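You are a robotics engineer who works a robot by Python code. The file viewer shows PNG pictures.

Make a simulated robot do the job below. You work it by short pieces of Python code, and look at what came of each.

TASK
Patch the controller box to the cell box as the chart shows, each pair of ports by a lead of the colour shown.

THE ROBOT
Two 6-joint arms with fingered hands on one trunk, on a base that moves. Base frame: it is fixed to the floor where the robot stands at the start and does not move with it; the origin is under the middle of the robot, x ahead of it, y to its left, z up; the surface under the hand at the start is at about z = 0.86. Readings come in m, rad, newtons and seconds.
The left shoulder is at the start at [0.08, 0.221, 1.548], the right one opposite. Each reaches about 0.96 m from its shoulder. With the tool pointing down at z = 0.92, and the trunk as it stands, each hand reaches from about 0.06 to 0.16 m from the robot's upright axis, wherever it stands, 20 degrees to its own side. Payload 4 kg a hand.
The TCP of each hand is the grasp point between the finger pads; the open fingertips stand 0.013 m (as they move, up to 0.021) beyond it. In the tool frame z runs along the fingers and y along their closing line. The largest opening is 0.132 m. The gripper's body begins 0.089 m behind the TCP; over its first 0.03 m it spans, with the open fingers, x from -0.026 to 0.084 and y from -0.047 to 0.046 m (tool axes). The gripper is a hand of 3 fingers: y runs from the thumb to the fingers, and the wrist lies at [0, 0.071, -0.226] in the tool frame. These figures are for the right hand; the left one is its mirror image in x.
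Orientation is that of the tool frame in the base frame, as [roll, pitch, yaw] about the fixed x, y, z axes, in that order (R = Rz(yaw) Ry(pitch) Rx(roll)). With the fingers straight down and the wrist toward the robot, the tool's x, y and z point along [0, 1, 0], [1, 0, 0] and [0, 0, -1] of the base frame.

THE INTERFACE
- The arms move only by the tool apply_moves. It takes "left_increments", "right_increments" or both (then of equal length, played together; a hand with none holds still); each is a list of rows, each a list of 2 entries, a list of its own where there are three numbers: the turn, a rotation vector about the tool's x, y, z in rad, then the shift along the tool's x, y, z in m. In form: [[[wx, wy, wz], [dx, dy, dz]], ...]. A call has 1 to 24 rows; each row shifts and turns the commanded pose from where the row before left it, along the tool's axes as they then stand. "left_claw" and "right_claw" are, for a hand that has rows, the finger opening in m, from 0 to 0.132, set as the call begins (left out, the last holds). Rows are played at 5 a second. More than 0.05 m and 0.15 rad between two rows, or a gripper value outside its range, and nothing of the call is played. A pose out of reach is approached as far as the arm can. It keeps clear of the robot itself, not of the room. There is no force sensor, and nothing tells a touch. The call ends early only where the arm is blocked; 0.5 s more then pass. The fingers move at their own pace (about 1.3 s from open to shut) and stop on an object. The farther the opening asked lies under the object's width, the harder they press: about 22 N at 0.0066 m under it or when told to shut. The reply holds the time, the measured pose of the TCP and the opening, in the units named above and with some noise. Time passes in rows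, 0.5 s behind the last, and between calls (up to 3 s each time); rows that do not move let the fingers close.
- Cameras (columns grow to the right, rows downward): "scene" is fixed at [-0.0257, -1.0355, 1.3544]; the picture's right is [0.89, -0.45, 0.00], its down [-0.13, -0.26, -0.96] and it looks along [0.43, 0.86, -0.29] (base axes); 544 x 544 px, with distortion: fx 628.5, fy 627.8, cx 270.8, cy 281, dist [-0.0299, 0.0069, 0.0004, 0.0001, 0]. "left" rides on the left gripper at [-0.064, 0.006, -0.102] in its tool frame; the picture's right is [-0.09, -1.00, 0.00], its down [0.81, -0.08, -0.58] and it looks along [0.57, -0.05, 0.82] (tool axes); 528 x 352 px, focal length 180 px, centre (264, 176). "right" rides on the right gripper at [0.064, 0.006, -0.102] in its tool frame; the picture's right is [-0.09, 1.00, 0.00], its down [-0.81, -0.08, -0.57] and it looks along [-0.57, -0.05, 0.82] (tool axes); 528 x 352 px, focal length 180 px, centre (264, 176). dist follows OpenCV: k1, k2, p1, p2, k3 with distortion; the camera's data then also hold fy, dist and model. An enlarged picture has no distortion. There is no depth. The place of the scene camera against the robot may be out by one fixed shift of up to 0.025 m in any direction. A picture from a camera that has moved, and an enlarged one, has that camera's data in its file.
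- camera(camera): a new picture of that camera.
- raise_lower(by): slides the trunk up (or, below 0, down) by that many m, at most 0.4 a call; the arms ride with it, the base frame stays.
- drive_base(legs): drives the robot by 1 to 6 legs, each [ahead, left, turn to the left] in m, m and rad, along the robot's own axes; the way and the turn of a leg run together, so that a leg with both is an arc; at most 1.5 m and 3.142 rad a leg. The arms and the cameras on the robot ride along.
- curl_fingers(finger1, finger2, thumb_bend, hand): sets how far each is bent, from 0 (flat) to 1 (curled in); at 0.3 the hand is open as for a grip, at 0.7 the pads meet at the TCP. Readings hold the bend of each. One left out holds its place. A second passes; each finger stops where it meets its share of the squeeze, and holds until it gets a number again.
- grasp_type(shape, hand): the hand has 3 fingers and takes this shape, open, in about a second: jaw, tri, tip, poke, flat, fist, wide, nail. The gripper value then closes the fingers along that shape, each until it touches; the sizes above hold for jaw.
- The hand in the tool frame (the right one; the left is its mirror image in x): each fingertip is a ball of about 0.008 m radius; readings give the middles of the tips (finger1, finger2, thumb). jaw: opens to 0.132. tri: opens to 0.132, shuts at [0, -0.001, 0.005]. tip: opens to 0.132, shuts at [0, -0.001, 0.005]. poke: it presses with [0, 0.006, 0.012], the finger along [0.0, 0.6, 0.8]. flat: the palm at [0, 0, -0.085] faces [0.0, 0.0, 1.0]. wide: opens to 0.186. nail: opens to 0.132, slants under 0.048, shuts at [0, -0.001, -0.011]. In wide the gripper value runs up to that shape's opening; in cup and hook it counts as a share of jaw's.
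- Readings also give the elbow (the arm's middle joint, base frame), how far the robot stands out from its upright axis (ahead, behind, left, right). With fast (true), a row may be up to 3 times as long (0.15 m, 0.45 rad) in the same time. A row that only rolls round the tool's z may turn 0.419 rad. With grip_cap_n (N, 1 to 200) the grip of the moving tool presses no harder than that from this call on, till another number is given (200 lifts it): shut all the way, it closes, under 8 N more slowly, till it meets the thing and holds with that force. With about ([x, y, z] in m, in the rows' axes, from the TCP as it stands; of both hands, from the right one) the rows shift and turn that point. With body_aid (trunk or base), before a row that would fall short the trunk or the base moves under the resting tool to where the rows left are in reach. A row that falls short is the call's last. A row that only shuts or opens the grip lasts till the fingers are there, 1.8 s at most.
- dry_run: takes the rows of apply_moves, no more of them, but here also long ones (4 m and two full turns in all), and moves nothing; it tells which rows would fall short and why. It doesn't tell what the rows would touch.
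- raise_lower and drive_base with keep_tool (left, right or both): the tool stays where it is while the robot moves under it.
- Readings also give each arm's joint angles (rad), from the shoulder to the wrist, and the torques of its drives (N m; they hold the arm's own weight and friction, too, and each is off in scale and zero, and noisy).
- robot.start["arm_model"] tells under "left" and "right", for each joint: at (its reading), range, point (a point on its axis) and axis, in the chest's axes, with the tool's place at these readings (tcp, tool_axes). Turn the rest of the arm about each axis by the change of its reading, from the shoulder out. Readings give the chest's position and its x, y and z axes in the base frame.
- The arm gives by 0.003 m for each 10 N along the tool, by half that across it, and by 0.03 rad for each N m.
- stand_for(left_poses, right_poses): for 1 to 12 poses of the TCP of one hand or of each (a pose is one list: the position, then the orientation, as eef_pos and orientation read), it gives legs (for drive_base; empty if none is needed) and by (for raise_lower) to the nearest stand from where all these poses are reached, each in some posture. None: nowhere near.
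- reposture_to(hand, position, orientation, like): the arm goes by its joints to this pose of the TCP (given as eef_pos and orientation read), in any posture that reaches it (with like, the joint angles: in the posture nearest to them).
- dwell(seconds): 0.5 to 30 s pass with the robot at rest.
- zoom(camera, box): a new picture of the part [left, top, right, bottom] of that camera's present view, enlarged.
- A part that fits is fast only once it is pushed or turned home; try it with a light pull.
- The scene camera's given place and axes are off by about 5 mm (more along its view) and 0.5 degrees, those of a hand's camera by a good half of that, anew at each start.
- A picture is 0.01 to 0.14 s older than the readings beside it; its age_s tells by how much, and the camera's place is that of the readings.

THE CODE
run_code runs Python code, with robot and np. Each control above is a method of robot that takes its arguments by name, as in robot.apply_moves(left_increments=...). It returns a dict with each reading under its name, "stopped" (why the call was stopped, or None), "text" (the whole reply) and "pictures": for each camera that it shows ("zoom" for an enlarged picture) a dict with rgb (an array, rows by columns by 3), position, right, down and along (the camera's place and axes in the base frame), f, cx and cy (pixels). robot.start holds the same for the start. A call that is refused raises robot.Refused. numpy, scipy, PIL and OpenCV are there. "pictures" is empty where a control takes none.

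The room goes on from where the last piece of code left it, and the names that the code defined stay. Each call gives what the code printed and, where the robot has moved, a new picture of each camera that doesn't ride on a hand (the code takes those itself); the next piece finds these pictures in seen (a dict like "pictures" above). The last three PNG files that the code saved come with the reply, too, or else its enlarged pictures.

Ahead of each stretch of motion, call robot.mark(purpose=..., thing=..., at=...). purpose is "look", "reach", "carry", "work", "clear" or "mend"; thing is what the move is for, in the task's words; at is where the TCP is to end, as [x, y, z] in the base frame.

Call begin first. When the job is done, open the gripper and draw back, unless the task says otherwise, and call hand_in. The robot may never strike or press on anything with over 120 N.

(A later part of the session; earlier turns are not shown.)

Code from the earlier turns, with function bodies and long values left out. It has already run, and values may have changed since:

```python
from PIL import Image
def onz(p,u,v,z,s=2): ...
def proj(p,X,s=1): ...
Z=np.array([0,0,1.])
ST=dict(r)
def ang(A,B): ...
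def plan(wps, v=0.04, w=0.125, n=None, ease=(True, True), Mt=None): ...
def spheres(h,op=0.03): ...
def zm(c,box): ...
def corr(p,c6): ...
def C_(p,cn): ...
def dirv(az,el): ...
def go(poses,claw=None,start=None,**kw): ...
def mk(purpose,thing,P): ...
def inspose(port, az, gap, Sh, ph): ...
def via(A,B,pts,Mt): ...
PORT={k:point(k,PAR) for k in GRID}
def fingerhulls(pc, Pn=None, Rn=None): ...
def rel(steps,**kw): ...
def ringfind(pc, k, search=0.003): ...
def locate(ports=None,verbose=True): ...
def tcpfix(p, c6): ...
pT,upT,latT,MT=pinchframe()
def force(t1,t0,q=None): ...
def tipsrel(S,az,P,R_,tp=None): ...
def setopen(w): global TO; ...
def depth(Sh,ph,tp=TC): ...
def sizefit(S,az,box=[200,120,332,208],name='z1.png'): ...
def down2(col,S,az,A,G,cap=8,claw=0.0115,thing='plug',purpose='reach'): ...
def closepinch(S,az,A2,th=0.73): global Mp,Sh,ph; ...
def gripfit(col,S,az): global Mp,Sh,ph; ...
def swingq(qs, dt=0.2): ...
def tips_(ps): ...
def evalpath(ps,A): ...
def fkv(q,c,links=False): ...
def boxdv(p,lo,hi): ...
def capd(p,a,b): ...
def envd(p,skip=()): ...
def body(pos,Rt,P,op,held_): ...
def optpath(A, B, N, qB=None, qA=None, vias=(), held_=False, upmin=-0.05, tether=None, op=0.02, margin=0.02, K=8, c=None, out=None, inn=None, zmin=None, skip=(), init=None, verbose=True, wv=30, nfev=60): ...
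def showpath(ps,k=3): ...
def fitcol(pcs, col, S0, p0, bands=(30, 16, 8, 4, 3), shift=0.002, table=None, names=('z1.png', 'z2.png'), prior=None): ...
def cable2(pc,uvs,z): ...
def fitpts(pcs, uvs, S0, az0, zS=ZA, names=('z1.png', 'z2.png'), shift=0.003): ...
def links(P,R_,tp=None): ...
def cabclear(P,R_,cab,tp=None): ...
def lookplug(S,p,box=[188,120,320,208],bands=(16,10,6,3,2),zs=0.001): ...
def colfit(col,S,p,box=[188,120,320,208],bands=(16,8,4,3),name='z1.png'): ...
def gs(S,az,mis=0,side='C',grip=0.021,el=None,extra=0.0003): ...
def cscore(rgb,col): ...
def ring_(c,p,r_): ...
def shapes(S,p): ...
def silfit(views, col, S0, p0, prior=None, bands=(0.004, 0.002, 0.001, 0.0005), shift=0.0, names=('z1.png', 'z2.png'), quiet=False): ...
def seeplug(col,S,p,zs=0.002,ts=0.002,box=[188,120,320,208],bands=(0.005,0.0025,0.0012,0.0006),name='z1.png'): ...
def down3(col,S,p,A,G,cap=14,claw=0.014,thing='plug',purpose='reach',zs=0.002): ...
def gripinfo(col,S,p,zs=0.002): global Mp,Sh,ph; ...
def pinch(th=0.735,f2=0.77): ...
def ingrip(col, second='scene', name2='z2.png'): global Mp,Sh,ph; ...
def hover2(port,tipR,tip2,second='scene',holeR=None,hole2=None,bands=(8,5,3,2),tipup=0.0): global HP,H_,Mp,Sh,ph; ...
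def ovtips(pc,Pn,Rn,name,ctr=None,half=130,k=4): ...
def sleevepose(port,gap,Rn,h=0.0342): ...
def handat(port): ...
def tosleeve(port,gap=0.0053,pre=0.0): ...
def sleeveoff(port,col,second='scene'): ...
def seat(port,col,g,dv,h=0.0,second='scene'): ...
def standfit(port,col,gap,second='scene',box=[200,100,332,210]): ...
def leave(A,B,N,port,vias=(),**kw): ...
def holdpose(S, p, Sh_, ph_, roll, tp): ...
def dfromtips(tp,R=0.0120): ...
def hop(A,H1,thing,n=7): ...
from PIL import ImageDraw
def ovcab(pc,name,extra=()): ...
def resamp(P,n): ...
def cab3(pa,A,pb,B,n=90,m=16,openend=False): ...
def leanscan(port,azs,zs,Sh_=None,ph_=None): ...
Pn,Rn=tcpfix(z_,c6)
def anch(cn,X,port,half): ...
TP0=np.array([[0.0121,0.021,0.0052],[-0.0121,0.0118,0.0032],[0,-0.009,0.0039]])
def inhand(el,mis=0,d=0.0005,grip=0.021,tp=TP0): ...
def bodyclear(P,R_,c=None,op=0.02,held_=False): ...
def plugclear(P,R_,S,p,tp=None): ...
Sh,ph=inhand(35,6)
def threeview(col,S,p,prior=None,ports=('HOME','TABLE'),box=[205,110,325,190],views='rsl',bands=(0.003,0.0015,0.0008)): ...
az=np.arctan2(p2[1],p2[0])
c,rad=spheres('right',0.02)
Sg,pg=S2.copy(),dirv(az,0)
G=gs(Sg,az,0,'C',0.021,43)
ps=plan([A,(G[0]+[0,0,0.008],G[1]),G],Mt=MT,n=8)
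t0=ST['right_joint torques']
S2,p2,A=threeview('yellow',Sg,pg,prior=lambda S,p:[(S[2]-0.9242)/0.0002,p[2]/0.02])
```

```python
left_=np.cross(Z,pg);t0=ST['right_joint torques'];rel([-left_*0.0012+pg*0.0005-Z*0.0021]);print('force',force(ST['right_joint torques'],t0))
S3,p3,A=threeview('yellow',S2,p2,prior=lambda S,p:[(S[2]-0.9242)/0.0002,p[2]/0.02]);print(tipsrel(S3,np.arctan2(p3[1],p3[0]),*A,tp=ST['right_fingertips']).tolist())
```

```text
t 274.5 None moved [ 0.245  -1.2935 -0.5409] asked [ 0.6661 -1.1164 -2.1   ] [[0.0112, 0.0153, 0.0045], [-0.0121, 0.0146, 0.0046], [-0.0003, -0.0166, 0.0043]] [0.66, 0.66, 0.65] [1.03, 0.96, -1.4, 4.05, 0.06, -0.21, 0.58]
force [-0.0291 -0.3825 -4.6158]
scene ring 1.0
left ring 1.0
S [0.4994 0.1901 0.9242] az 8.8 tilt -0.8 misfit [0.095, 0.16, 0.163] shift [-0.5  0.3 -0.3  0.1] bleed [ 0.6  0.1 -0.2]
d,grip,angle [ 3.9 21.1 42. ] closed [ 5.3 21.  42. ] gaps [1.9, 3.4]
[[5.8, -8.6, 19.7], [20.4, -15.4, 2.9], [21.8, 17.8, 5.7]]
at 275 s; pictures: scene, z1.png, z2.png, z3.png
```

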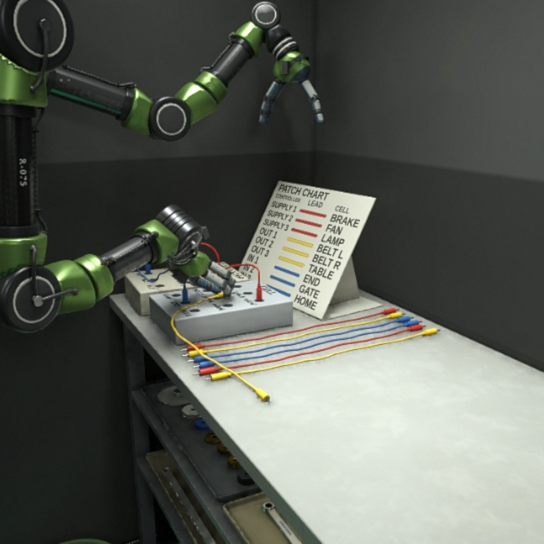

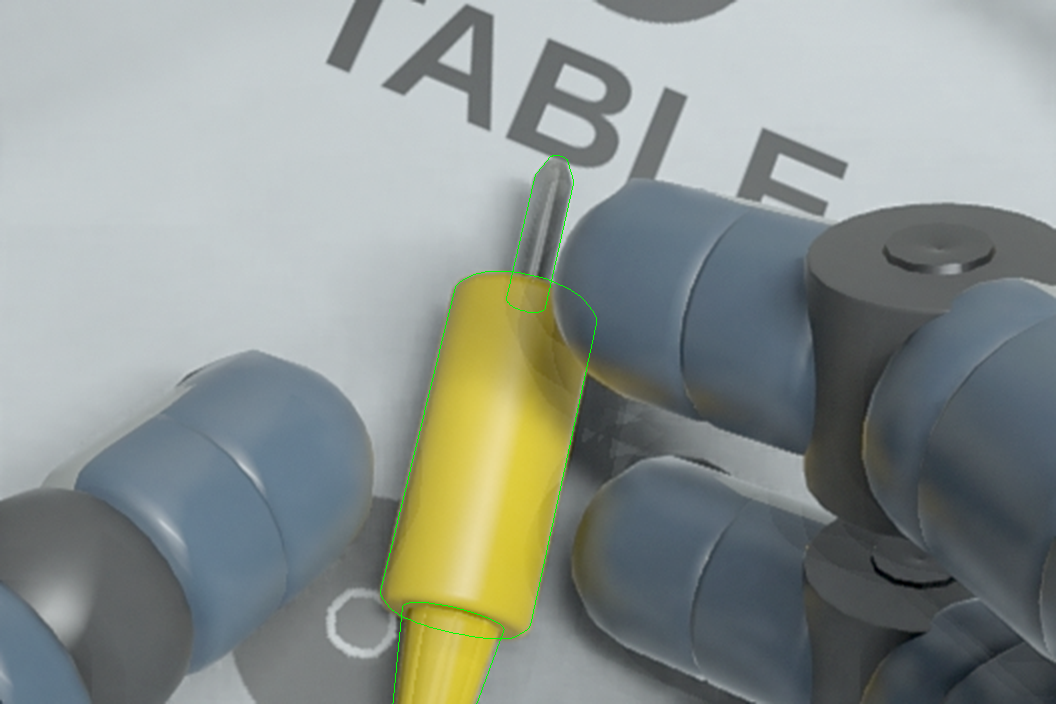

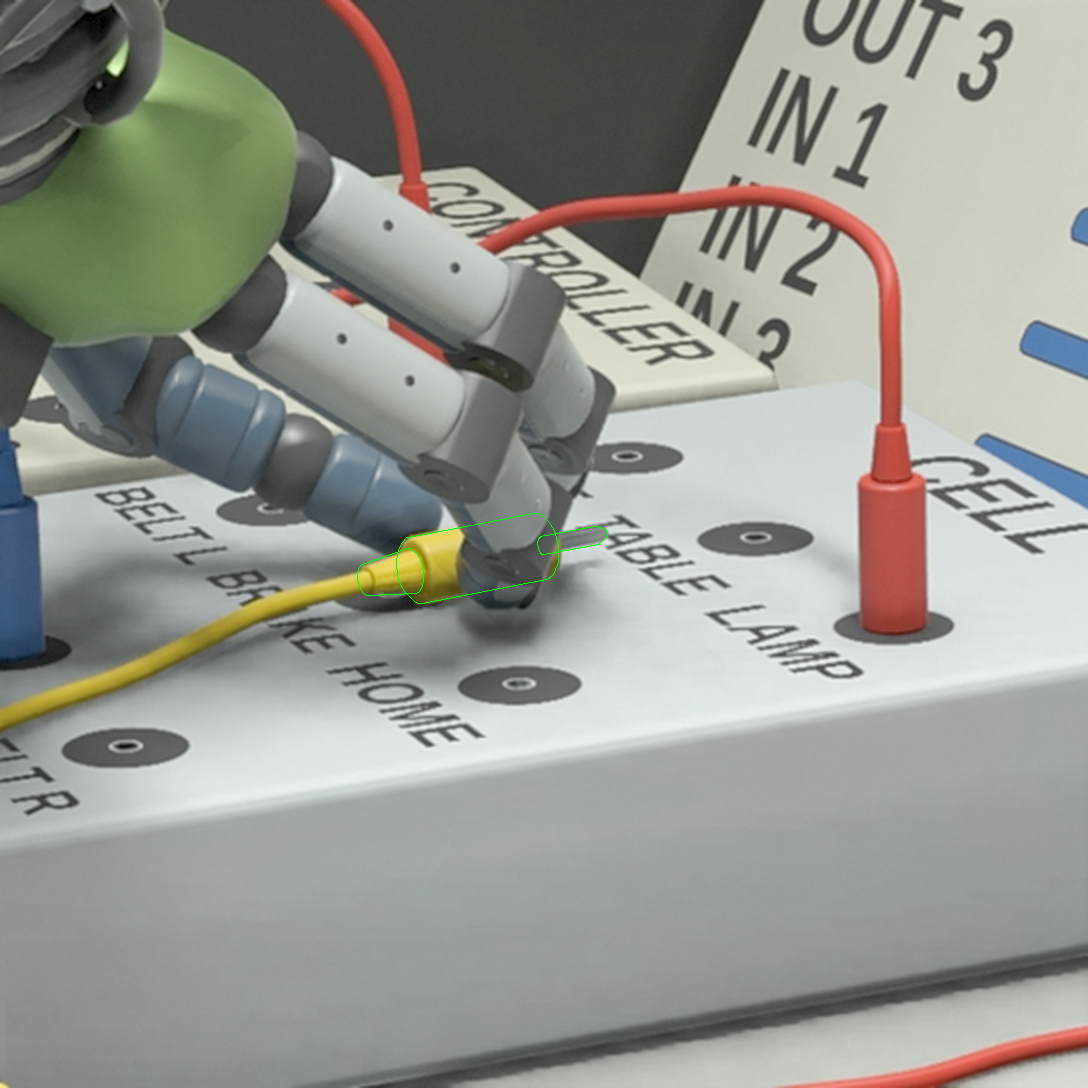

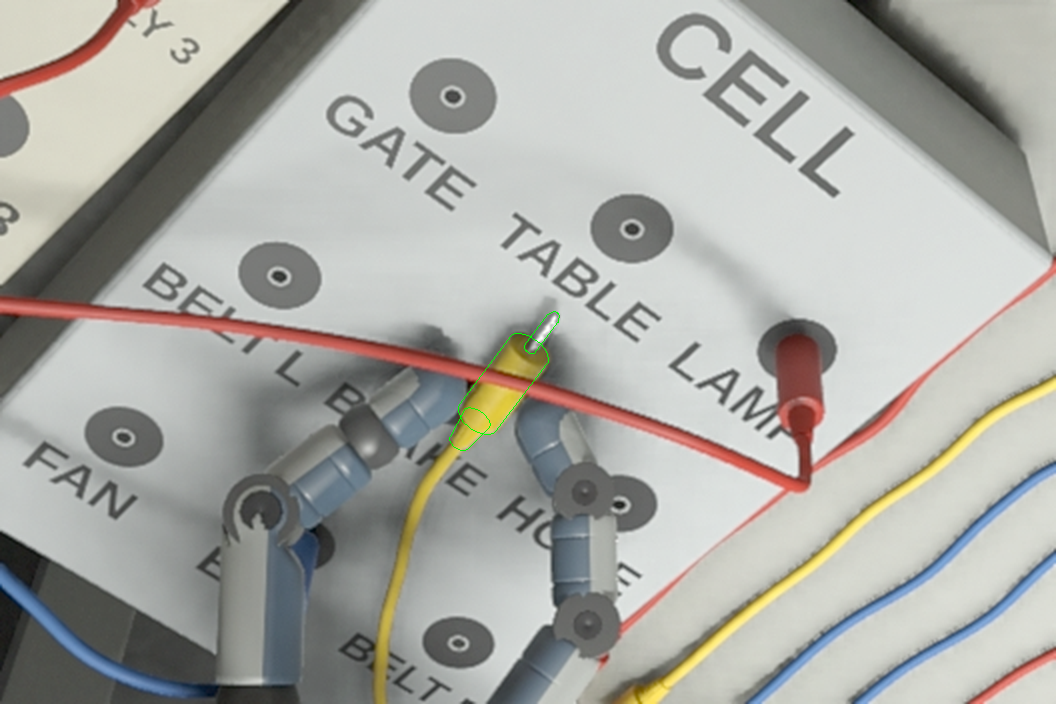

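```python
pinch();tp=np.array(ST['right_fingertips']);print(tp.tolist(),'tip distance %.1f'%(np.linalg.norm(tp[1]-tp[2])*1e3),'d from tips %.1f'%(dfromtips(tp)*1e3),force(ST['right_joint torques'],t0))
S4,p4,A=threeview('yellow',S3,p3,prior=lambda S,p:[(S[2]-0.9242)/0.0005,p[2]/0.05]);print(tipsrel(S4,np.arctan2(p4[1],p4[0]),*A,tp=ST['right_fingertips']).tolist())
Sh,ph=A[1].T@(S4-A[0]),A[1].T@p4;Mp=Sh+ph*((((tp[1]+tp[2])/2)-Sh)@ph)
```

```text
t 276.0 [0.62, 0.66, 0.74]
[[0.0122, 0.0214, 0.0049], [-0.0121, 0.0146, 0.0046], [-0.0004, -0.003, 0.0]] tip distance 21.6 d from tips 5.2 [ 0.1043 -0.5086 -4.5185]
scene ring 1.0
left ring 1.0
S [0.4991 0.187  0.9241] az 12.2 tilt -5.1 misfit [0.076, 0.121, 0.221] shift [-0.6  0.5 -1.1  1.2] bleed [ 0.2 -0.4  0.1]
d,grip,angle [ 4.3 20.7 37.3] closed [ 2.  20.4 37.3] gaps [-2.6, -3.1]
[[3.1, -10.7, 20.4], [20.3, -11.1, 1.9], [20.1, 8.9, 10.1]]
at 277 s; pictures: scene, z1.png, z2.png, z3.png
```

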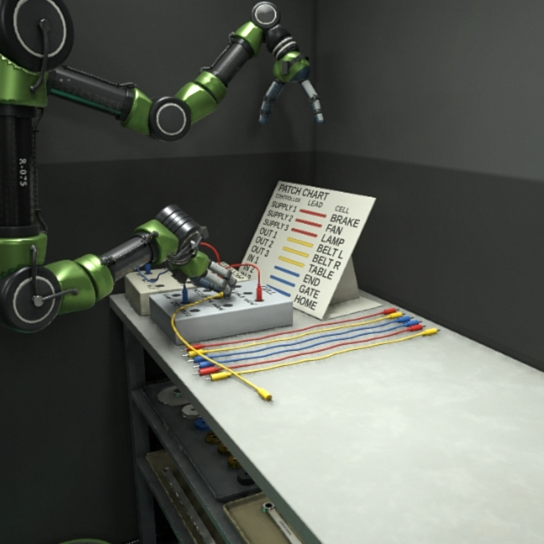

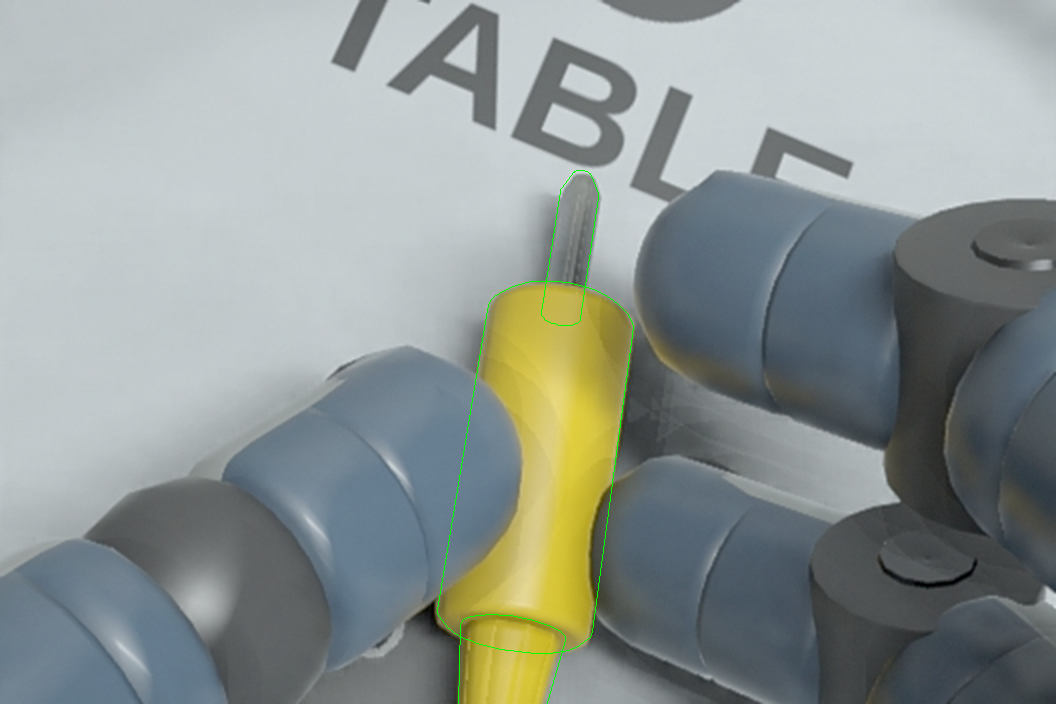

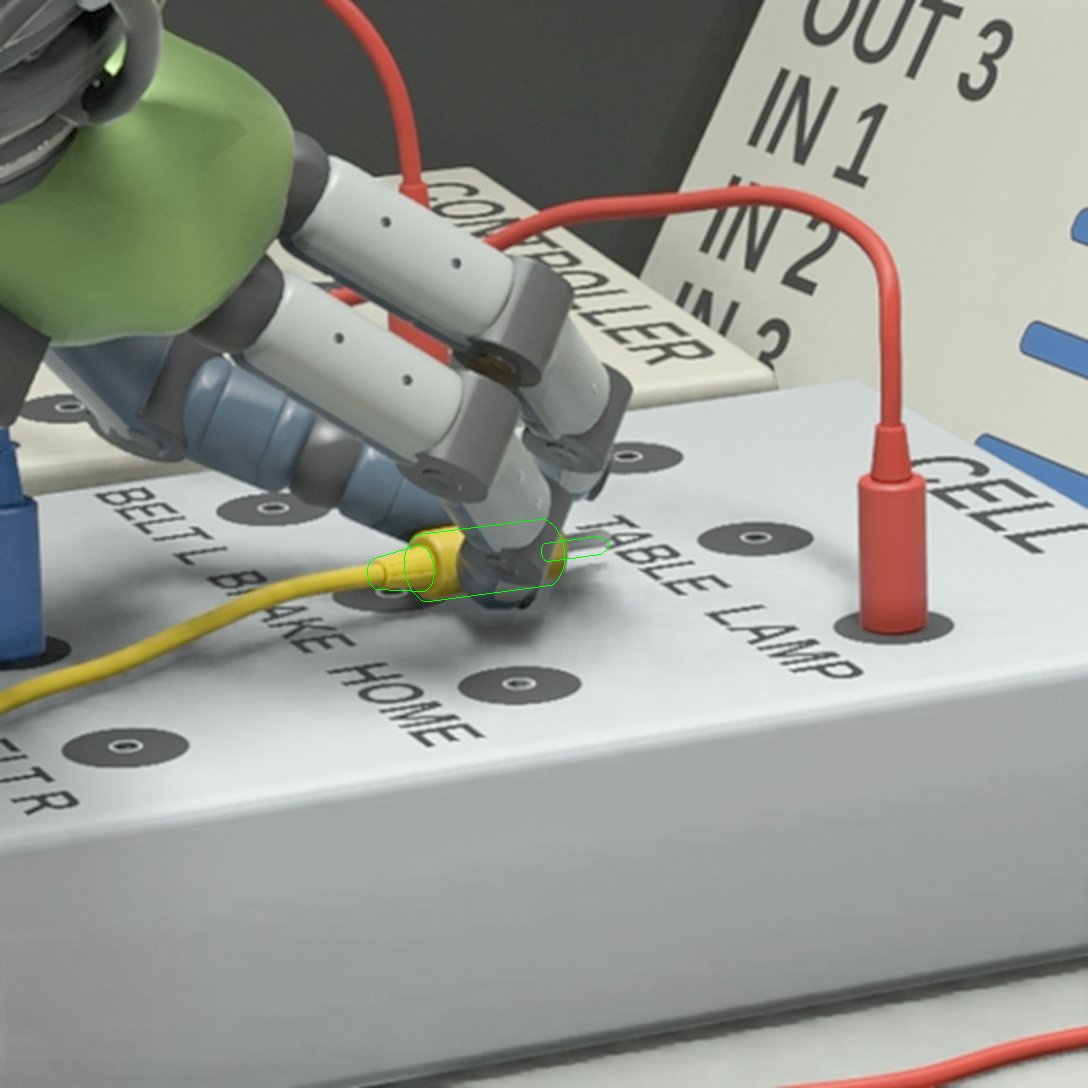

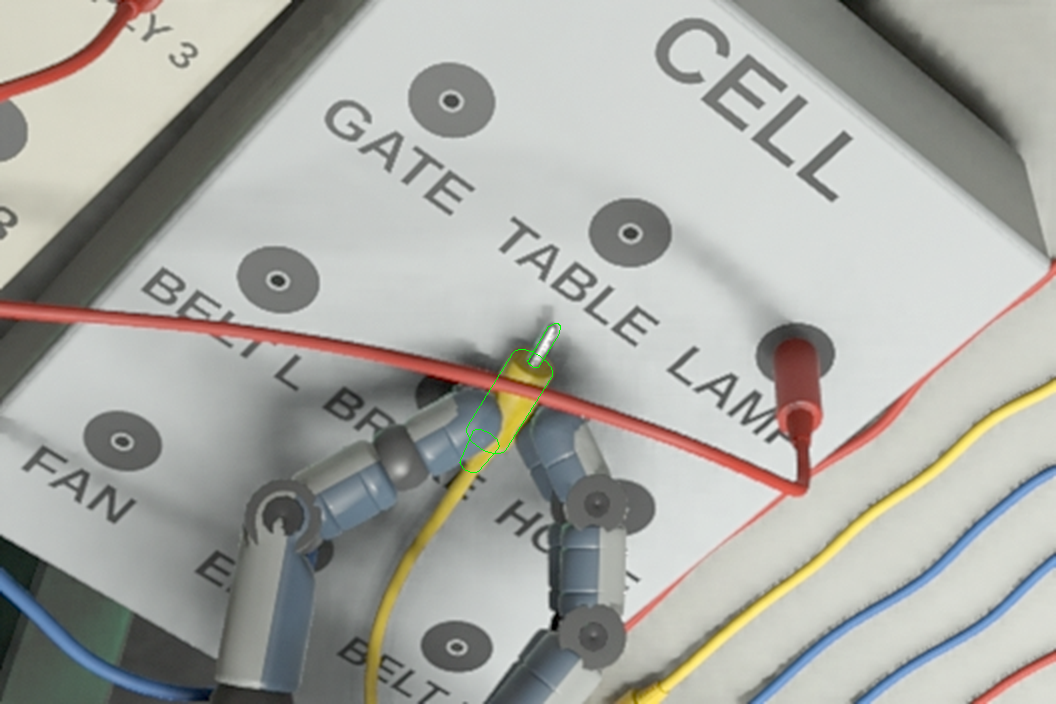

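```python
print(Sh,ph,np.round(depth(Sh,ph,tp),1))
for lz in(-10,-25,-40):
    B=inspose('BELT L',lz,0.016,Sh,ph);B=(B[0]+[-0.004,-0.004,0],B[1]);print(lz,bodyclear(*B,held_=True),'turn %.0f'%np.degrees(ang(A[1],B[1])))
    for N in(18,24):
        ps,inf=optpath(A,B,N,held_=True,upmin=0.0,out=(Z,0.015),inn=((0.3,0.4,-1),0.015),margin=0.012,skip=('blue1',));print(np.round(inf['sw'][0,::2,1],3))
```

```text
[0.0027 0.008  0.0213] [0.5726 0.1993 0.7951] [ 4.3 20.7 37.3]
-10 ([-0.38, 0.6, 0.0, 1.03, 1.07, -1.86, 2.19], 0.15, {'cell': 15, 'cables': -4}) turn 86
{'cost': 0.52, 'pen': {'len': 0.04, 'rot': 0.07, 'q': 0.07, 'acc': 0.15, 'qacc': 0.18}, 'clear': {'cell': 0.028, 'plugs': 0.019, 'cables': 0.004}, 'wmax': 0.135, 'vmax': 0.025, 'upmin': -0.002, 'end': [0.215, 0.024]}
[-0.001  0.     0.007  0.01   0.003 -0.002 -0.002  0.002  0.02 ]
{'cost': 0.33, 'pen': {'len': 0.03, 'rot': 0.06, 'q': 0.05, 'acc': 0.08, 'qacc': 0.1}, 'clear': {'cell': 0.018, 'plugs': 0.007, 'cables': 0.002}, 'wmax': 0.104, 'vmax': 0.019, 'upmin': -0.001, 'end': [0.164, 0.017]}
[-0.    -0.001  0.001  0.006  0.008  0.004  0.    -0.001 -0.001 -0.     0.005  0.015]
-25 ([-0.33, 0.47, 0.0, 1.24, 1.08, -1.71, 2.37], 0.3, {'cell': 15, 'cables': -1}) turn 89
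{'cost': 1.03, 'pen': {'len': 0.04, 'rot': 0.09, 'q': 0.06, 'acc': 0.2, 'qacc': 0.15, 'clear': 0.11, 'in': 0.35, 'up': 0.02}, 'clear': {'cell': 0.014, 'plugs': 0.024, 'cables': -0.001}, 'wmax': 0.12, 'vmax': 0.024, 'upmin': -0.004, 'end': [0.192, -0.004]}
[-0.001 -0.001  0.004  0.005 -0.001 -0.004 -0.002  0.001 -0.003]
{'cost': 1.2, 'pen': {'len': 0.04, 'rot': 0.1, 'q': 0.06, 'acc': 0.24, 'qacc': 0.21, 'clear': 0.16, 'in': 0.37}, 'clear': {'cell': 0.011, 'plugs': 0.02, 'cables': -0.0}, 'wmax': 0.127, 'vmax': 0.027, 'upmin': -0.006, 'end': [0.153, -0.006]}
[-0.    -0.     0.004  0.006  0.001  0.005  0.013  0.014  0.012  0.008  0.004 -0.005]
-40 ([-0.3, 0.35, 0.0, 1.43, 1.05, -1.54, 2.54], 0.47, {'cell': 15, 'cables': -1}) turn 94
{'cost': 3.75, 'pen': {'len': 0.12, 'rot': 0.12, 'q': 0.06, 'acc': 1.25, 'qacc': 0.37, 'step': 0.05, 'clear': 1.54, 'out': 0.05, 'up': 0.17}, 'clear': {'cell': 0.008, 'plugs': -0.002, 'cables': 0.005}, 'wmax': 0.139, 'vmax': 0.047, 'upmin': -0.011, 'end': [0.228, -0.003]}
[ 0.    -0.001 -0.003 -0.01  -0.005 -0.005 -0.009 -0.003 -0.003]
{'cost': 3.14, 'pen': {'len': 0.15, 'rot': 0.12, 'q': 0.06, 'acc': 1.06, 'qacc': 0.26, 'step': 0.12, 'clear': 1.25, 'out': 0.03, 'up': 0.08}, 'clear': {'cell': 0.007, 'plugs': 0.001, 'cables': 0.005}, 'wmax': 0.139, 'vmax': 0.048, 'upmin': -0.009, 'end': [0.236, -0.002]}
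[ 0.     0.001  0.    -0.    -0.008 -0.005  0.    -0.004 -0.003 -0.002 -0.001 -0.002]
at 277 s; pictures: none, as the robot has not moved
```

```python
X=np.array([0.49,0.105,0.918]);sc=anch('scene',X,'HOME',30);lc=anch('left',X,'HOME',30)
def ovlines(pc,name,lines):
    im=Image.fromarray((np.clip(pc['rgb']/255.,0,1)**0.9*255).astype(np.uint8)).resize((pc['rgb'].shape[1]*2,pc['rgb'].shape[0]*2),Image.BICUBIC);d=ImageDraw.Draw(im)
    for L,col in lines:
        uv=proj(pc,np.array(L),2);d.line([tuple(p) for p in uv],fill=col)
    im.save(name)
L=[([[x,y,0.9182],[x+0.01,y,0.9182]],c_) for x in(0.45,0.48,0.51) for y,c_ in((0.100,(255,0,0)),(0.105,(0,160,0)))]
ovlines(sc,'z1.png',L);ovlines(lc,'z2.png',L)
```

```text
scene ring 1.0
left ring 0.57
at 277 s; pictures: z1.png, z2.png
```

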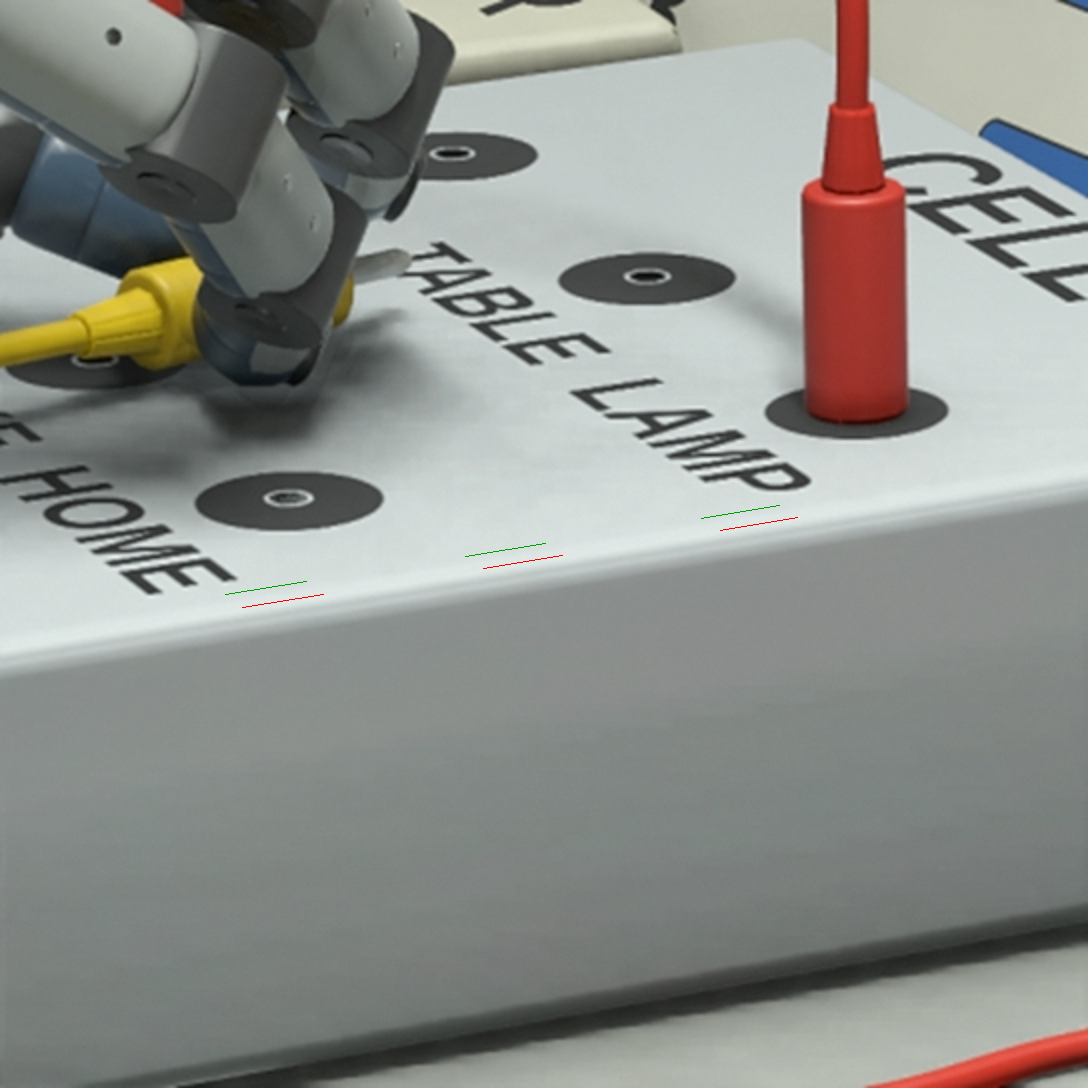

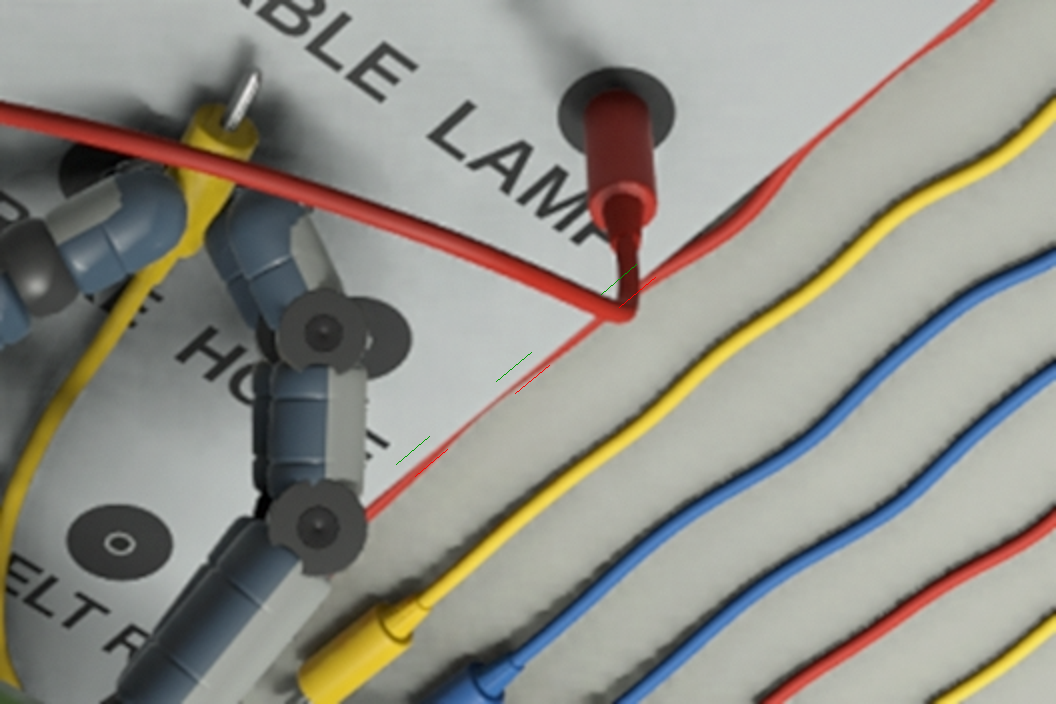

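```python
print('face at table',onz(sc,600,1000,0.859),onz(sc,1000,928,0.859),'bevel start',onz(sc,520,565,0.9182),onz(sc,520,590,0.9152))
for k in('BELT R','TABLE'):
    lc=anch('left',np.array([0.47,0.14,0.918]),k,48);f_=ringfind(lc,'TABLE' if k!='TABLE' else 'BELT R',0.004);print(k,f_,proj(lc,PORT['TABLE' if k!='TABLE' else 'BELT R'],2))
L=[([[x,y,0.9182],[x+0.01,y,0.9182]],c_) for x in(0.36,0.39,0.45,0.48,0.51,0.56) for y,c_ in((0.098,(255,0,0)),(0.103,(0,160,0)))]
ovlines(lc,'z2.png',L)
```

```text
face at table [0.498  0.1094 0.859 ] [0.5505 0.1094 0.859 ] bevel start [0.4842 0.0994 0.9182] [0.4841 0.0993 0.9152]
left ring 1.0
BELT R (array([557.2328, 112.1772]), np.float64(1.0)) [556.7563 112.4054]
left ring 1.0
TABLE (array([397.9347, 491.6977]), np.float64(1.0)) [398.243  491.6069]
at 277 s; pictures: z2.png
```

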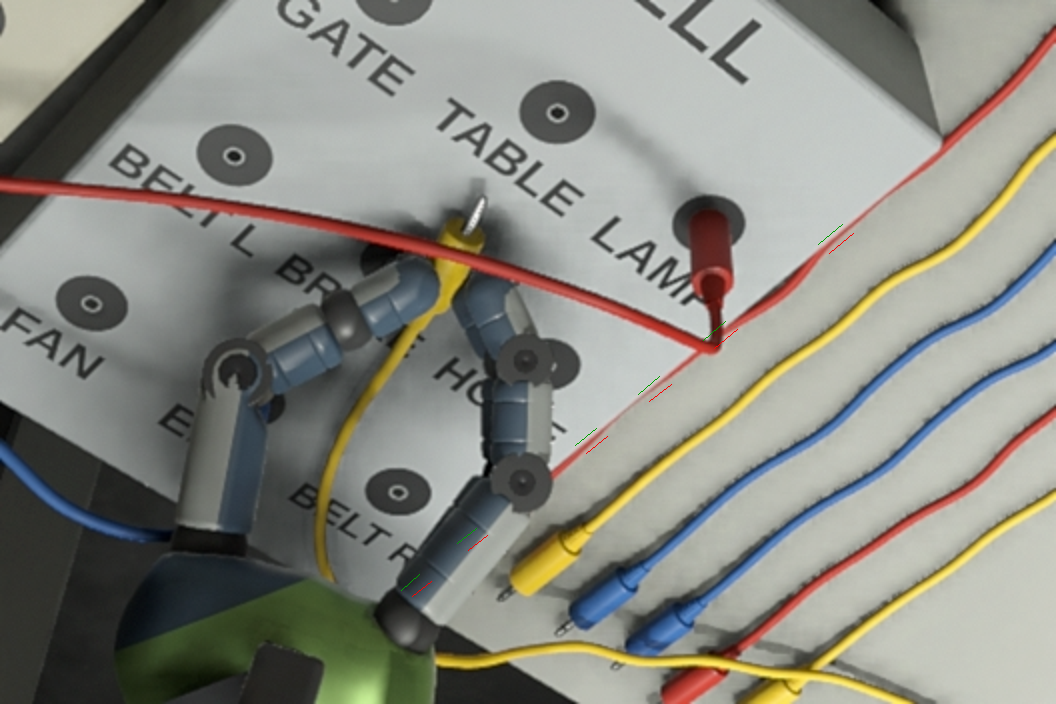

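```python
pt=dirv(np.radians(4),0);St=np.array([0.485,0.1042,0.9242])+pt*0.0207
setopen(0.015)
for roll in(18,22,26):
    a,b=inhand(37,0,d=0.0005);G=holdpose(St,pt,a,b,roll,TP0);print(roll,'open',tipsrel(St,np.radians(4),*G).tolist(),'closed',tipsrel(St,np.radians(4),*G,tp=TP0).tolist(),bodyclear(*G))
    for r1 in(roll+6,roll+9,roll+12,roll+15):
        H1=holdpose(St,pt,Sh,ph,r1,tp);print('    ',r1,'turn %.1f'%np.degrees(ang(H1[1],G[1])),np.round((G[0]+G[1]@MT-H1[0]-H1[1]@MT)*1e3,1),'held',tipsrel(St,np.radians(4),*H1,tp=tp)[1:].tolist(),'opened',tipsrel(St,np.radians(4),*H1)[1:].tolist())
```

```text
18 open [[6.1, -7.8, 16.0], [18.2, -14.5, -3.3], [23.2, 19.0, 3.3]] closed [[4.1, -12.6, 16.7], [21.0, -10.7, -2.9], [21.0, 12.2, 4.5]] ([-0.12, -0.33, 0.0, 1.99, 0.95, -1.16, 0.71], 0.57, {'cell': 0})
     24 turn 9.4 [-0.5 -2.1 -1.9] held [[20.4, -11.1, -0.2], [20.9, 8.6, 8.5]] opened [[19.9, -12.7, -0.0], [20.0, 21.7, 3.7]]
     27 turn 8.2 [-0.5 -2.1 -2.1] held [[20.4, -11.1, -0.8], [20.9, 8.2, 9.0]] opened [[19.9, -12.7, -0.7], [20.0, 21.4, 4.8]]
     30 turn 8.0 [-0.5 -2.1 -2.3] held [[20.4, -11.0, -1.4], [20.9, 7.7, 9.4]] opened [[19.9, -12.6, -1.3], [20.0, 21.2, 6.0]]
     33 turn 8.9 [-0.5 -2.1 -2.5] held [[20.4, -11.0, -2.0], [20.9, 7.2, 9.8]] opened [[19.9, -12.5, -2.0], [20.0, 20.8, 7.1]]
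22 open [[6.1, -8.9, 15.5], [18.2, -14.2, -4.3], [23.2, 18.8, 4.6]] closed [[4.1, -13.7, 15.8], [21.0, -10.5, -3.7], [21.0, 11.9, 5.3]] ([-0.08, -0.33, 0.0, 1.97, 1.04, -1.17, 0.66], 0.6, {'cell': 2})
     28 turn 9.4 [-0.5 -2.  -2. ] held [[20.4, -11.1, -1.0], [20.9, 8.0, 9.1]] opened [[19.9, -12.7, -0.9], [20.0, 21.3, 5.2]]
     31 turn 8.2 [-0.5 -1.9 -2.3] held [[20.4, -11.0, -1.6], [20.9, 7.5, 9.5]] opened [[19.9, -12.6, -1.5], [20.0, 21.0, 6.3]]
     34 turn 8.0 [-0.5 -1.9 -2.5] held [[20.4, -10.9, -2.2], [20.9, 7.0, 9.9]] opened [[19.9, -12.5, -2.2], [20.0, 20.7, 7.4]]
     37 turn 8.9 [-0.5 -1.9 -2.7] held [[20.4, -10.8, -2.7], [20.9, 6.5, 10.3]] opened [[19.9, -12.4, -2.9], [20.0, 20.3, 8.5]]
26 open [[6.1, -9.9, 14.8], [18.2, -13.9, -5.3], [23.2, 18.4, 5.9]] closed [[4.1, -14.8, 14.8], [21.0, -10.2, -4.4], [21.0, 11.5, 6.1]] ([-0.05, -0.33, 0.0, 1.94, 1.13, -1.19, 0.62], 0.62, {'cell': 1})
     32 turn 9.4 [-0.5 -1.8 -2.2] held [[20.4, -11.0, -1.8], [20.9, 7.4, 9.7]] opened [[19.9, -12.6, -1.8], [20.0, 20.9, 6.7]]
     35 turn 8.2 [-0.5 -1.8 -2.4] held [[20.4, -10.9, -2.4], [20.9, 6.8, 10.0]] opened [[19.9, -12.5, -2.4], [20.0, 20.6, 7.8]]
     38 turn 8.0 [-0.5 -1.8 -2.6] held [[20.4, -10.7, -2.9], [20.9, 6.3, 10.4]] opened [[19.9, -12.3, -3.1], [20.0, 20.1, 8.8]]
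     41 turn 8.9 [-0.5 -1.7 -2.8] held [[20.4, -10.6, -3.5], [20.9, 5.7, 10.7]] opened [[19.9, -12.1, -3.7], [20.0, 19.6, 9.9]]
at 277 s; pictures: none, as the robot has not moved
```

```python
St=np.array([0.485,0.1036,0.9242])+pt*0.0207;H1=holdpose(St+[0,0,0.0006],pt,Sh,ph,33,tp)
ps,inf=optpath(A,H1,10,held_=True,upmin=-0.005,out=(Z,0.006),inn=(-Z,0.006),margin=0.008,skip=('blue1','END'),vias=[[0.482,0.145,0.935]]);print(np.round([p+R_@Mp for p,R_ in ps],4))
```

```text
{'cost': 0.05, 'pen': {}, 'clear': {'cell': 0.005, 'plugs': 0.02, 'cables': 0.03}, 'wmax': 0.043, 'vmax': 0.013, 'upmin': -0.01, 'end': [0.01, -0.01]}
[[0.48   0.1702 0.9291]
 [0.481  0.158  0.9321]
 [0.4818 0.1464 0.9346]
 [0.4828 0.1354 0.9364]
 [0.4836 0.126  0.9371]
 [0.4844 0.1175 0.9371]
 [0.4849 0.1111 0.9355]
 [0.4852 0.1063 0.933 ]
 [0.4851 0.1039 0.9291]
 [0.4851 0.1036 0.9248]]
at 277 s; pictures: none, as the robot has not moved
```

```python
mk('mend','yellow lead, set the plug on the box edge for a deeper grip',H1[0]);t0=ST['right_joint torques'];go(ps,start=A);tp=np.array(ST['right_fingertips']);print(tp.tolist(),'tip distance %.1f'%(np.linalg.norm(tp[1]-tp[2])*1e3),force(ST['right_joint torques'],t0))
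S5,p5_,A=threeview('yellow',St,pt,prior=lambda S,p:[(S[2]-0.9245)/0.002,p[2]/0.1],ports=('LAMP','TABLE'));print('grip point',S5-p5_*0.0207)
```

```text
t 279.9 err [-0.5431 -0.4297 -1.1798] mm [-0.001   0.0068  0.0027] w 0.0137 cz 1.4388
[[0.0122, 0.0214, 0.0049], [-0.0121, 0.0146, 0.0046], [0.0, -0.0051, 0.002]] tip distance 23.3 [-2.5443 -2.1629  8.5265]
scene ring 0.78
left ring 1.0
S [0.4982 0.1127 0.9223] az -22.3 tilt 3.1 misfit [0.003, 0.494, 0.005] shift [11.2  1.4 -2.1 -1. ] bleed [-0.1 -3.4  0.1]
d,grip,angle [10.2  7.3 52.5] closed [ 7.5  9.2 52.5] gaps [10.1, -5.0]
grip point [0.479  0.1205 0.9212]
at 281 s; pictures: scene, z1.png, z2.png, z3.png
```

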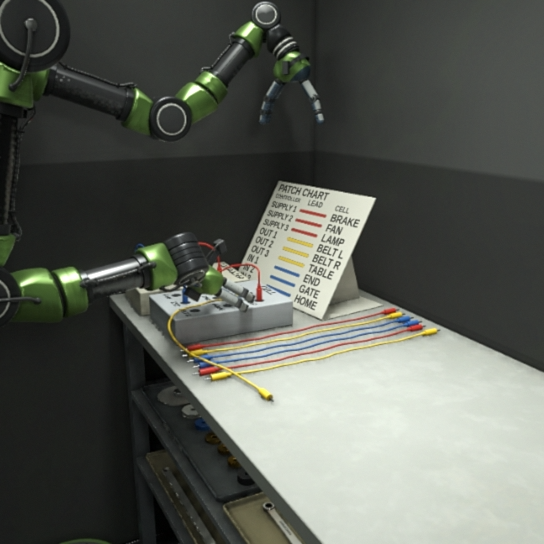

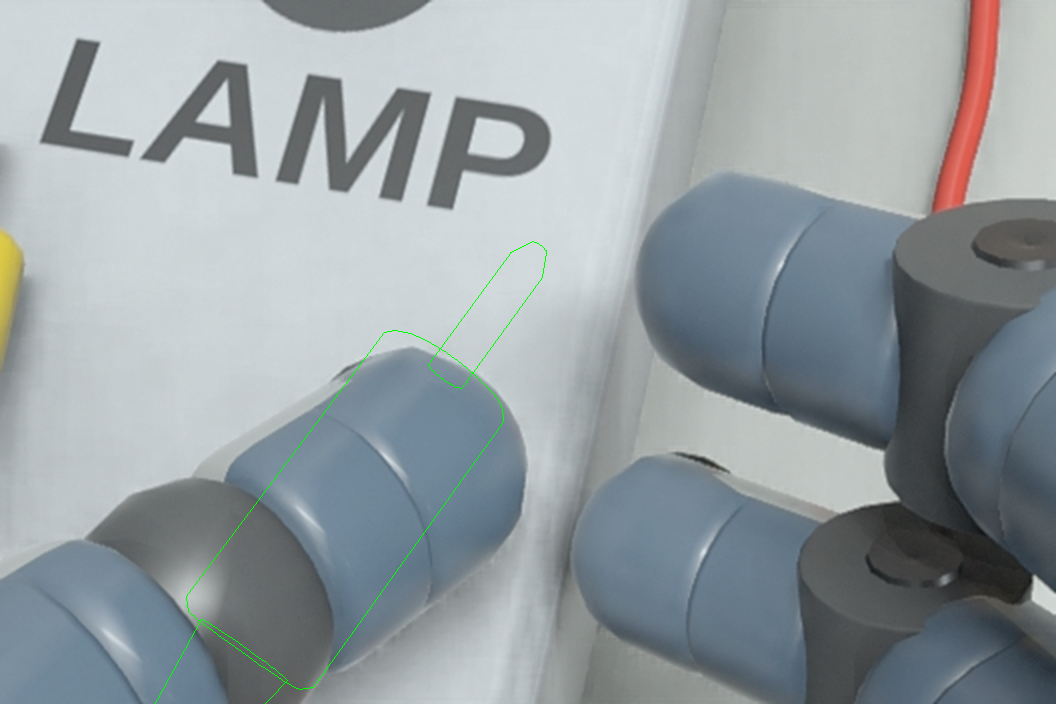

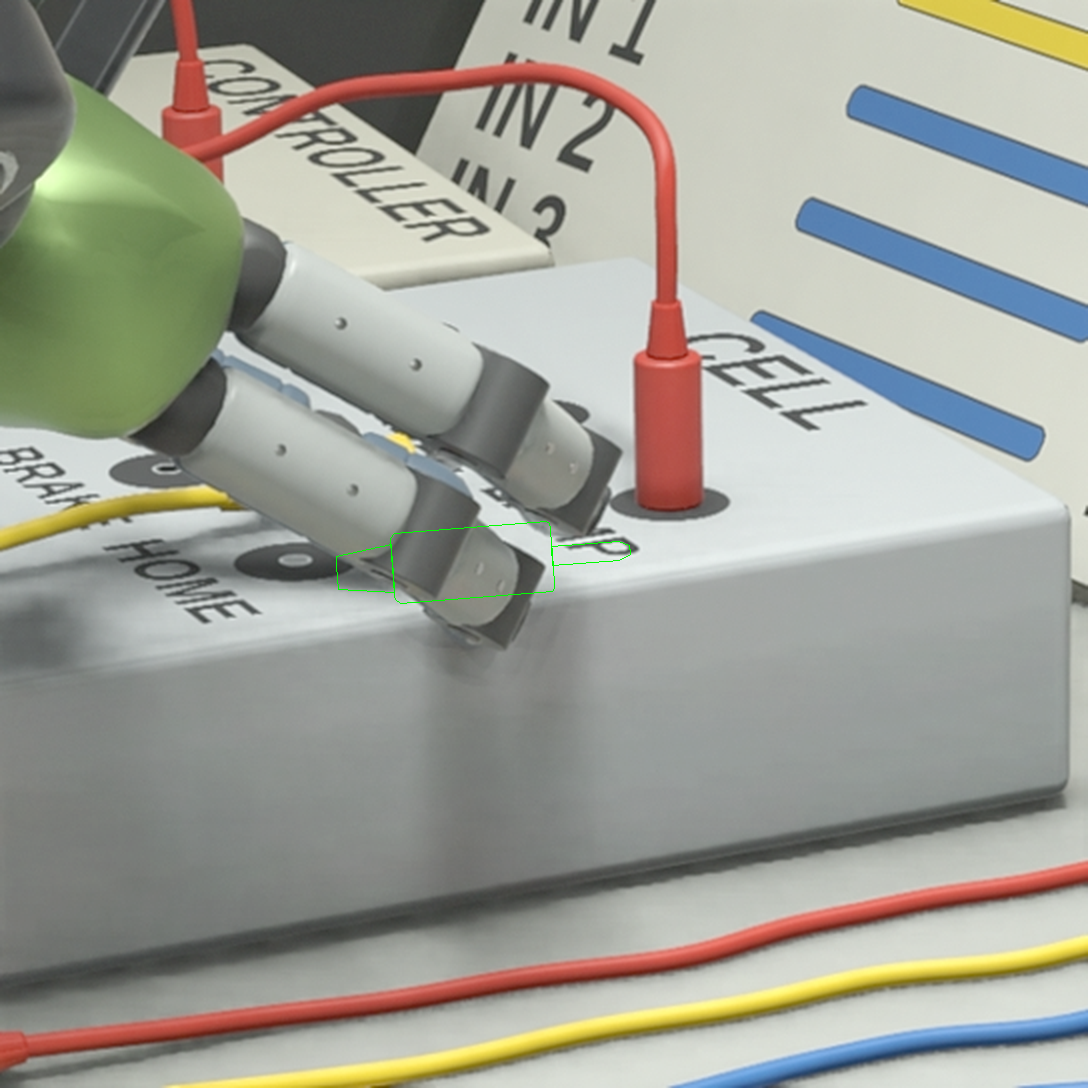

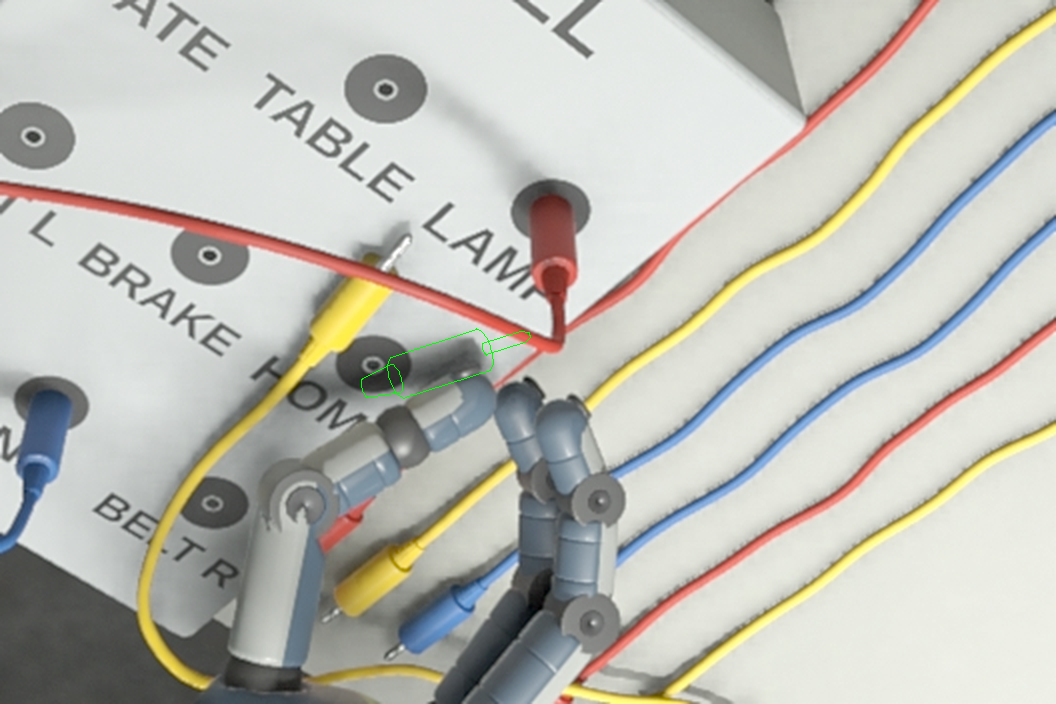

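```python
lc=anch('left',np.array([0.49,0.15,0.92]),'TABLE',44);c6,zw=locate();z_=zm('right',[130,100,280,200]);rc=corr(C_(z_,'right'),c6);Pn,Rn=tcpfix(z_,c6)
S6,p6=silfit([(rc,fingerhulls(rc,Pn,Rn)),(lc,fingerhulls(lc,Pn,Rn))],'yellow',np.array([0.497,0.153,0.9242]),dirv(np.radians(3),0),prior=lambda S,p:[(S[2]-0.9242)/0.0002,p[2]/0.02],bands=(0.008,0.004,0.0015,0.0008),shift=0.001,names=('z1.png','z2.png'))
```

```text
left ring 1.0
ports ['END', 'BELT L', 'BRAKE', 'GATE', 'TABLE', 'LAMP'] [ 0.0008 -0.0002  0.0023 -0.0003  0.0007  0.0008] res 0.4
S [0.5008 0.1613 0.9242] az 4.3 tilt -0.9 misfit [0.103, 0.242] shift [-2.4  3.5] bleed [ 0.4 -0.8]
at 282 s; pictures: z1.png, z2.png
```

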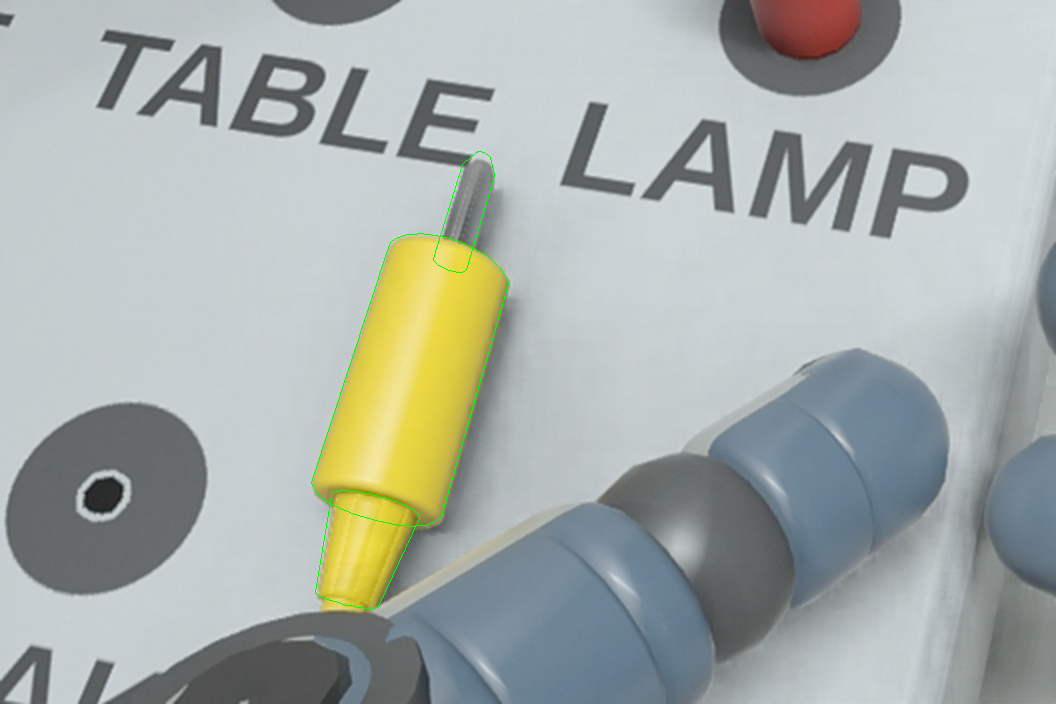

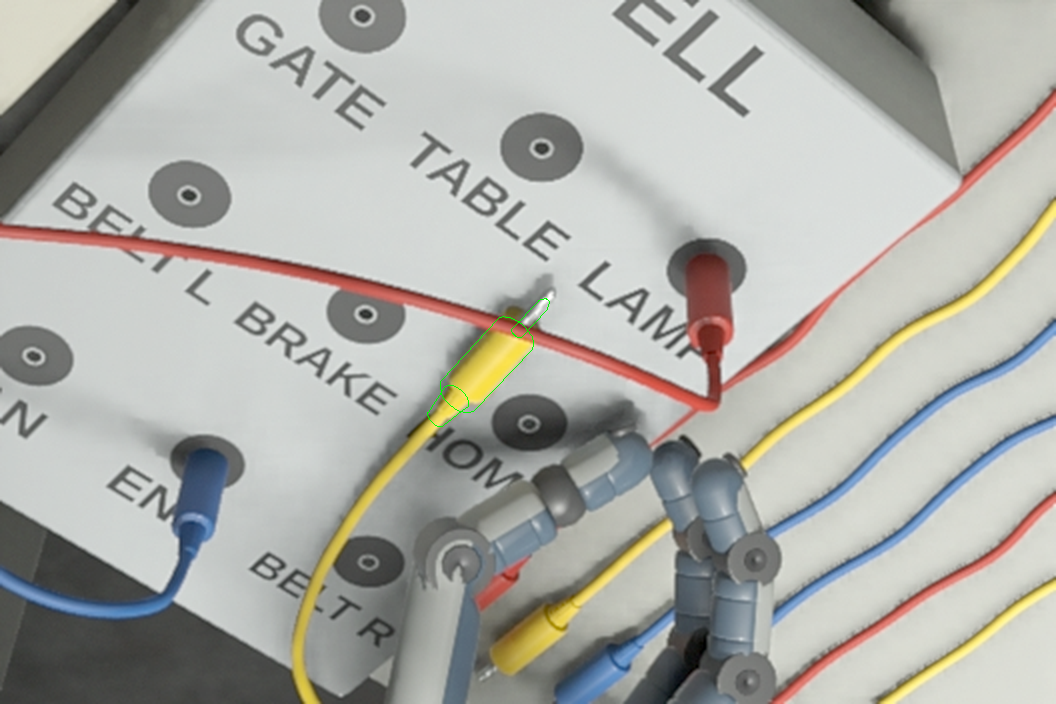

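```python
A=(Pn,Rn);az=np.arctan2(p6[1],p6[0]);pg=dirv(az,0);Sg=S6.copy();setopen(0.015);G=gs(Sg,az,0,'C',0.020,37,extra=0.0010)
MA,MG=A[0]+A[1]@MT,G[0]+G[1]@MT
ps=plan(via(A,G,[(MA+[0,0.004,0.013],0.15),((MA+MG)/2+[0,0,0.021],0.6),(MG+[0,-0.003,0.013],1.0)],MT),Mt=MT,n=9);print([plugclear(*p_,Sg,pg) for p_ in ps]);print(bodyclear(*G))
mk('mend','yellow lead, grip the plug anew',G[0]);t0=ST['right_joint torques'];go(ps,start=A,claw=0.015,grip_cap_n=14);print('force',force(ST['right_joint torques'],t0),ST['right_fingertips'])
flat=lambda S,p:[(S[2]-0.9242)/0.0002,p[2]/0.02]
S2,p2,A=threeview('yellow',Sg,pg,prior=flat,ports=('LAMP','TABLE'));print(tipsrel(S2,np.arctan2(p2[1],p2[0]),*A,tp=ST['right_fingertips']).tolist(),'wanted',tipsrel(Sg,az,*G).tolist())
```

```text
[[55.2, 13.3], [53.0, 16.4], [47.3, 16.2], [39.2, 14.0], [30.1, 10.1], [19.7, 8.1], [10.6, 7.8], [4.3, 4.5], [3.0, 3.3]]
([-0.44, -0.3, 0.0, 2.02, 0.59, -0.98, 1.09], 0.55, {'cell': 0, 'plugs': -17, 'cables': -2})
t 284.8 err [ 0.4185 -0.1338  3.2386] mm [-0.0029  0.0015 -0.0023] w 0.0146 cz 1.4388
force [ 2.0052 -0.0371 -2.2871] [[0.0124, 0.0147, 0.0049], [-0.0121, 0.0158, 0.0047], [-0.001, -0.0175, 0.0032]]
scene ring 0.83
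left ring 1.0
S [0.4995 0.1638 0.9242] az 3.6 tilt -2.3 misfit [0.114, 0.372, 0.22] shift [-0.5 -0.1 -2.   2.7] bleed [ 1.  -1.7 -0.6]
d,grip,angle [ 3.3 19.1 35.1] closed [ 4.9 18.6 35.1] gaps [5.6, 1.0]
[[3.8, -10.1, 21.3], [17.0, -19.2, 2.8], [20.9, 15.6, 5.1]] wanted [[5.9, -8.3, 20.6], [18.9, -16.5, 2.4], [21.1, 17.9, 4.7]]
at 285 s; pictures: scene, z1.png, z2.png, z3.png
```

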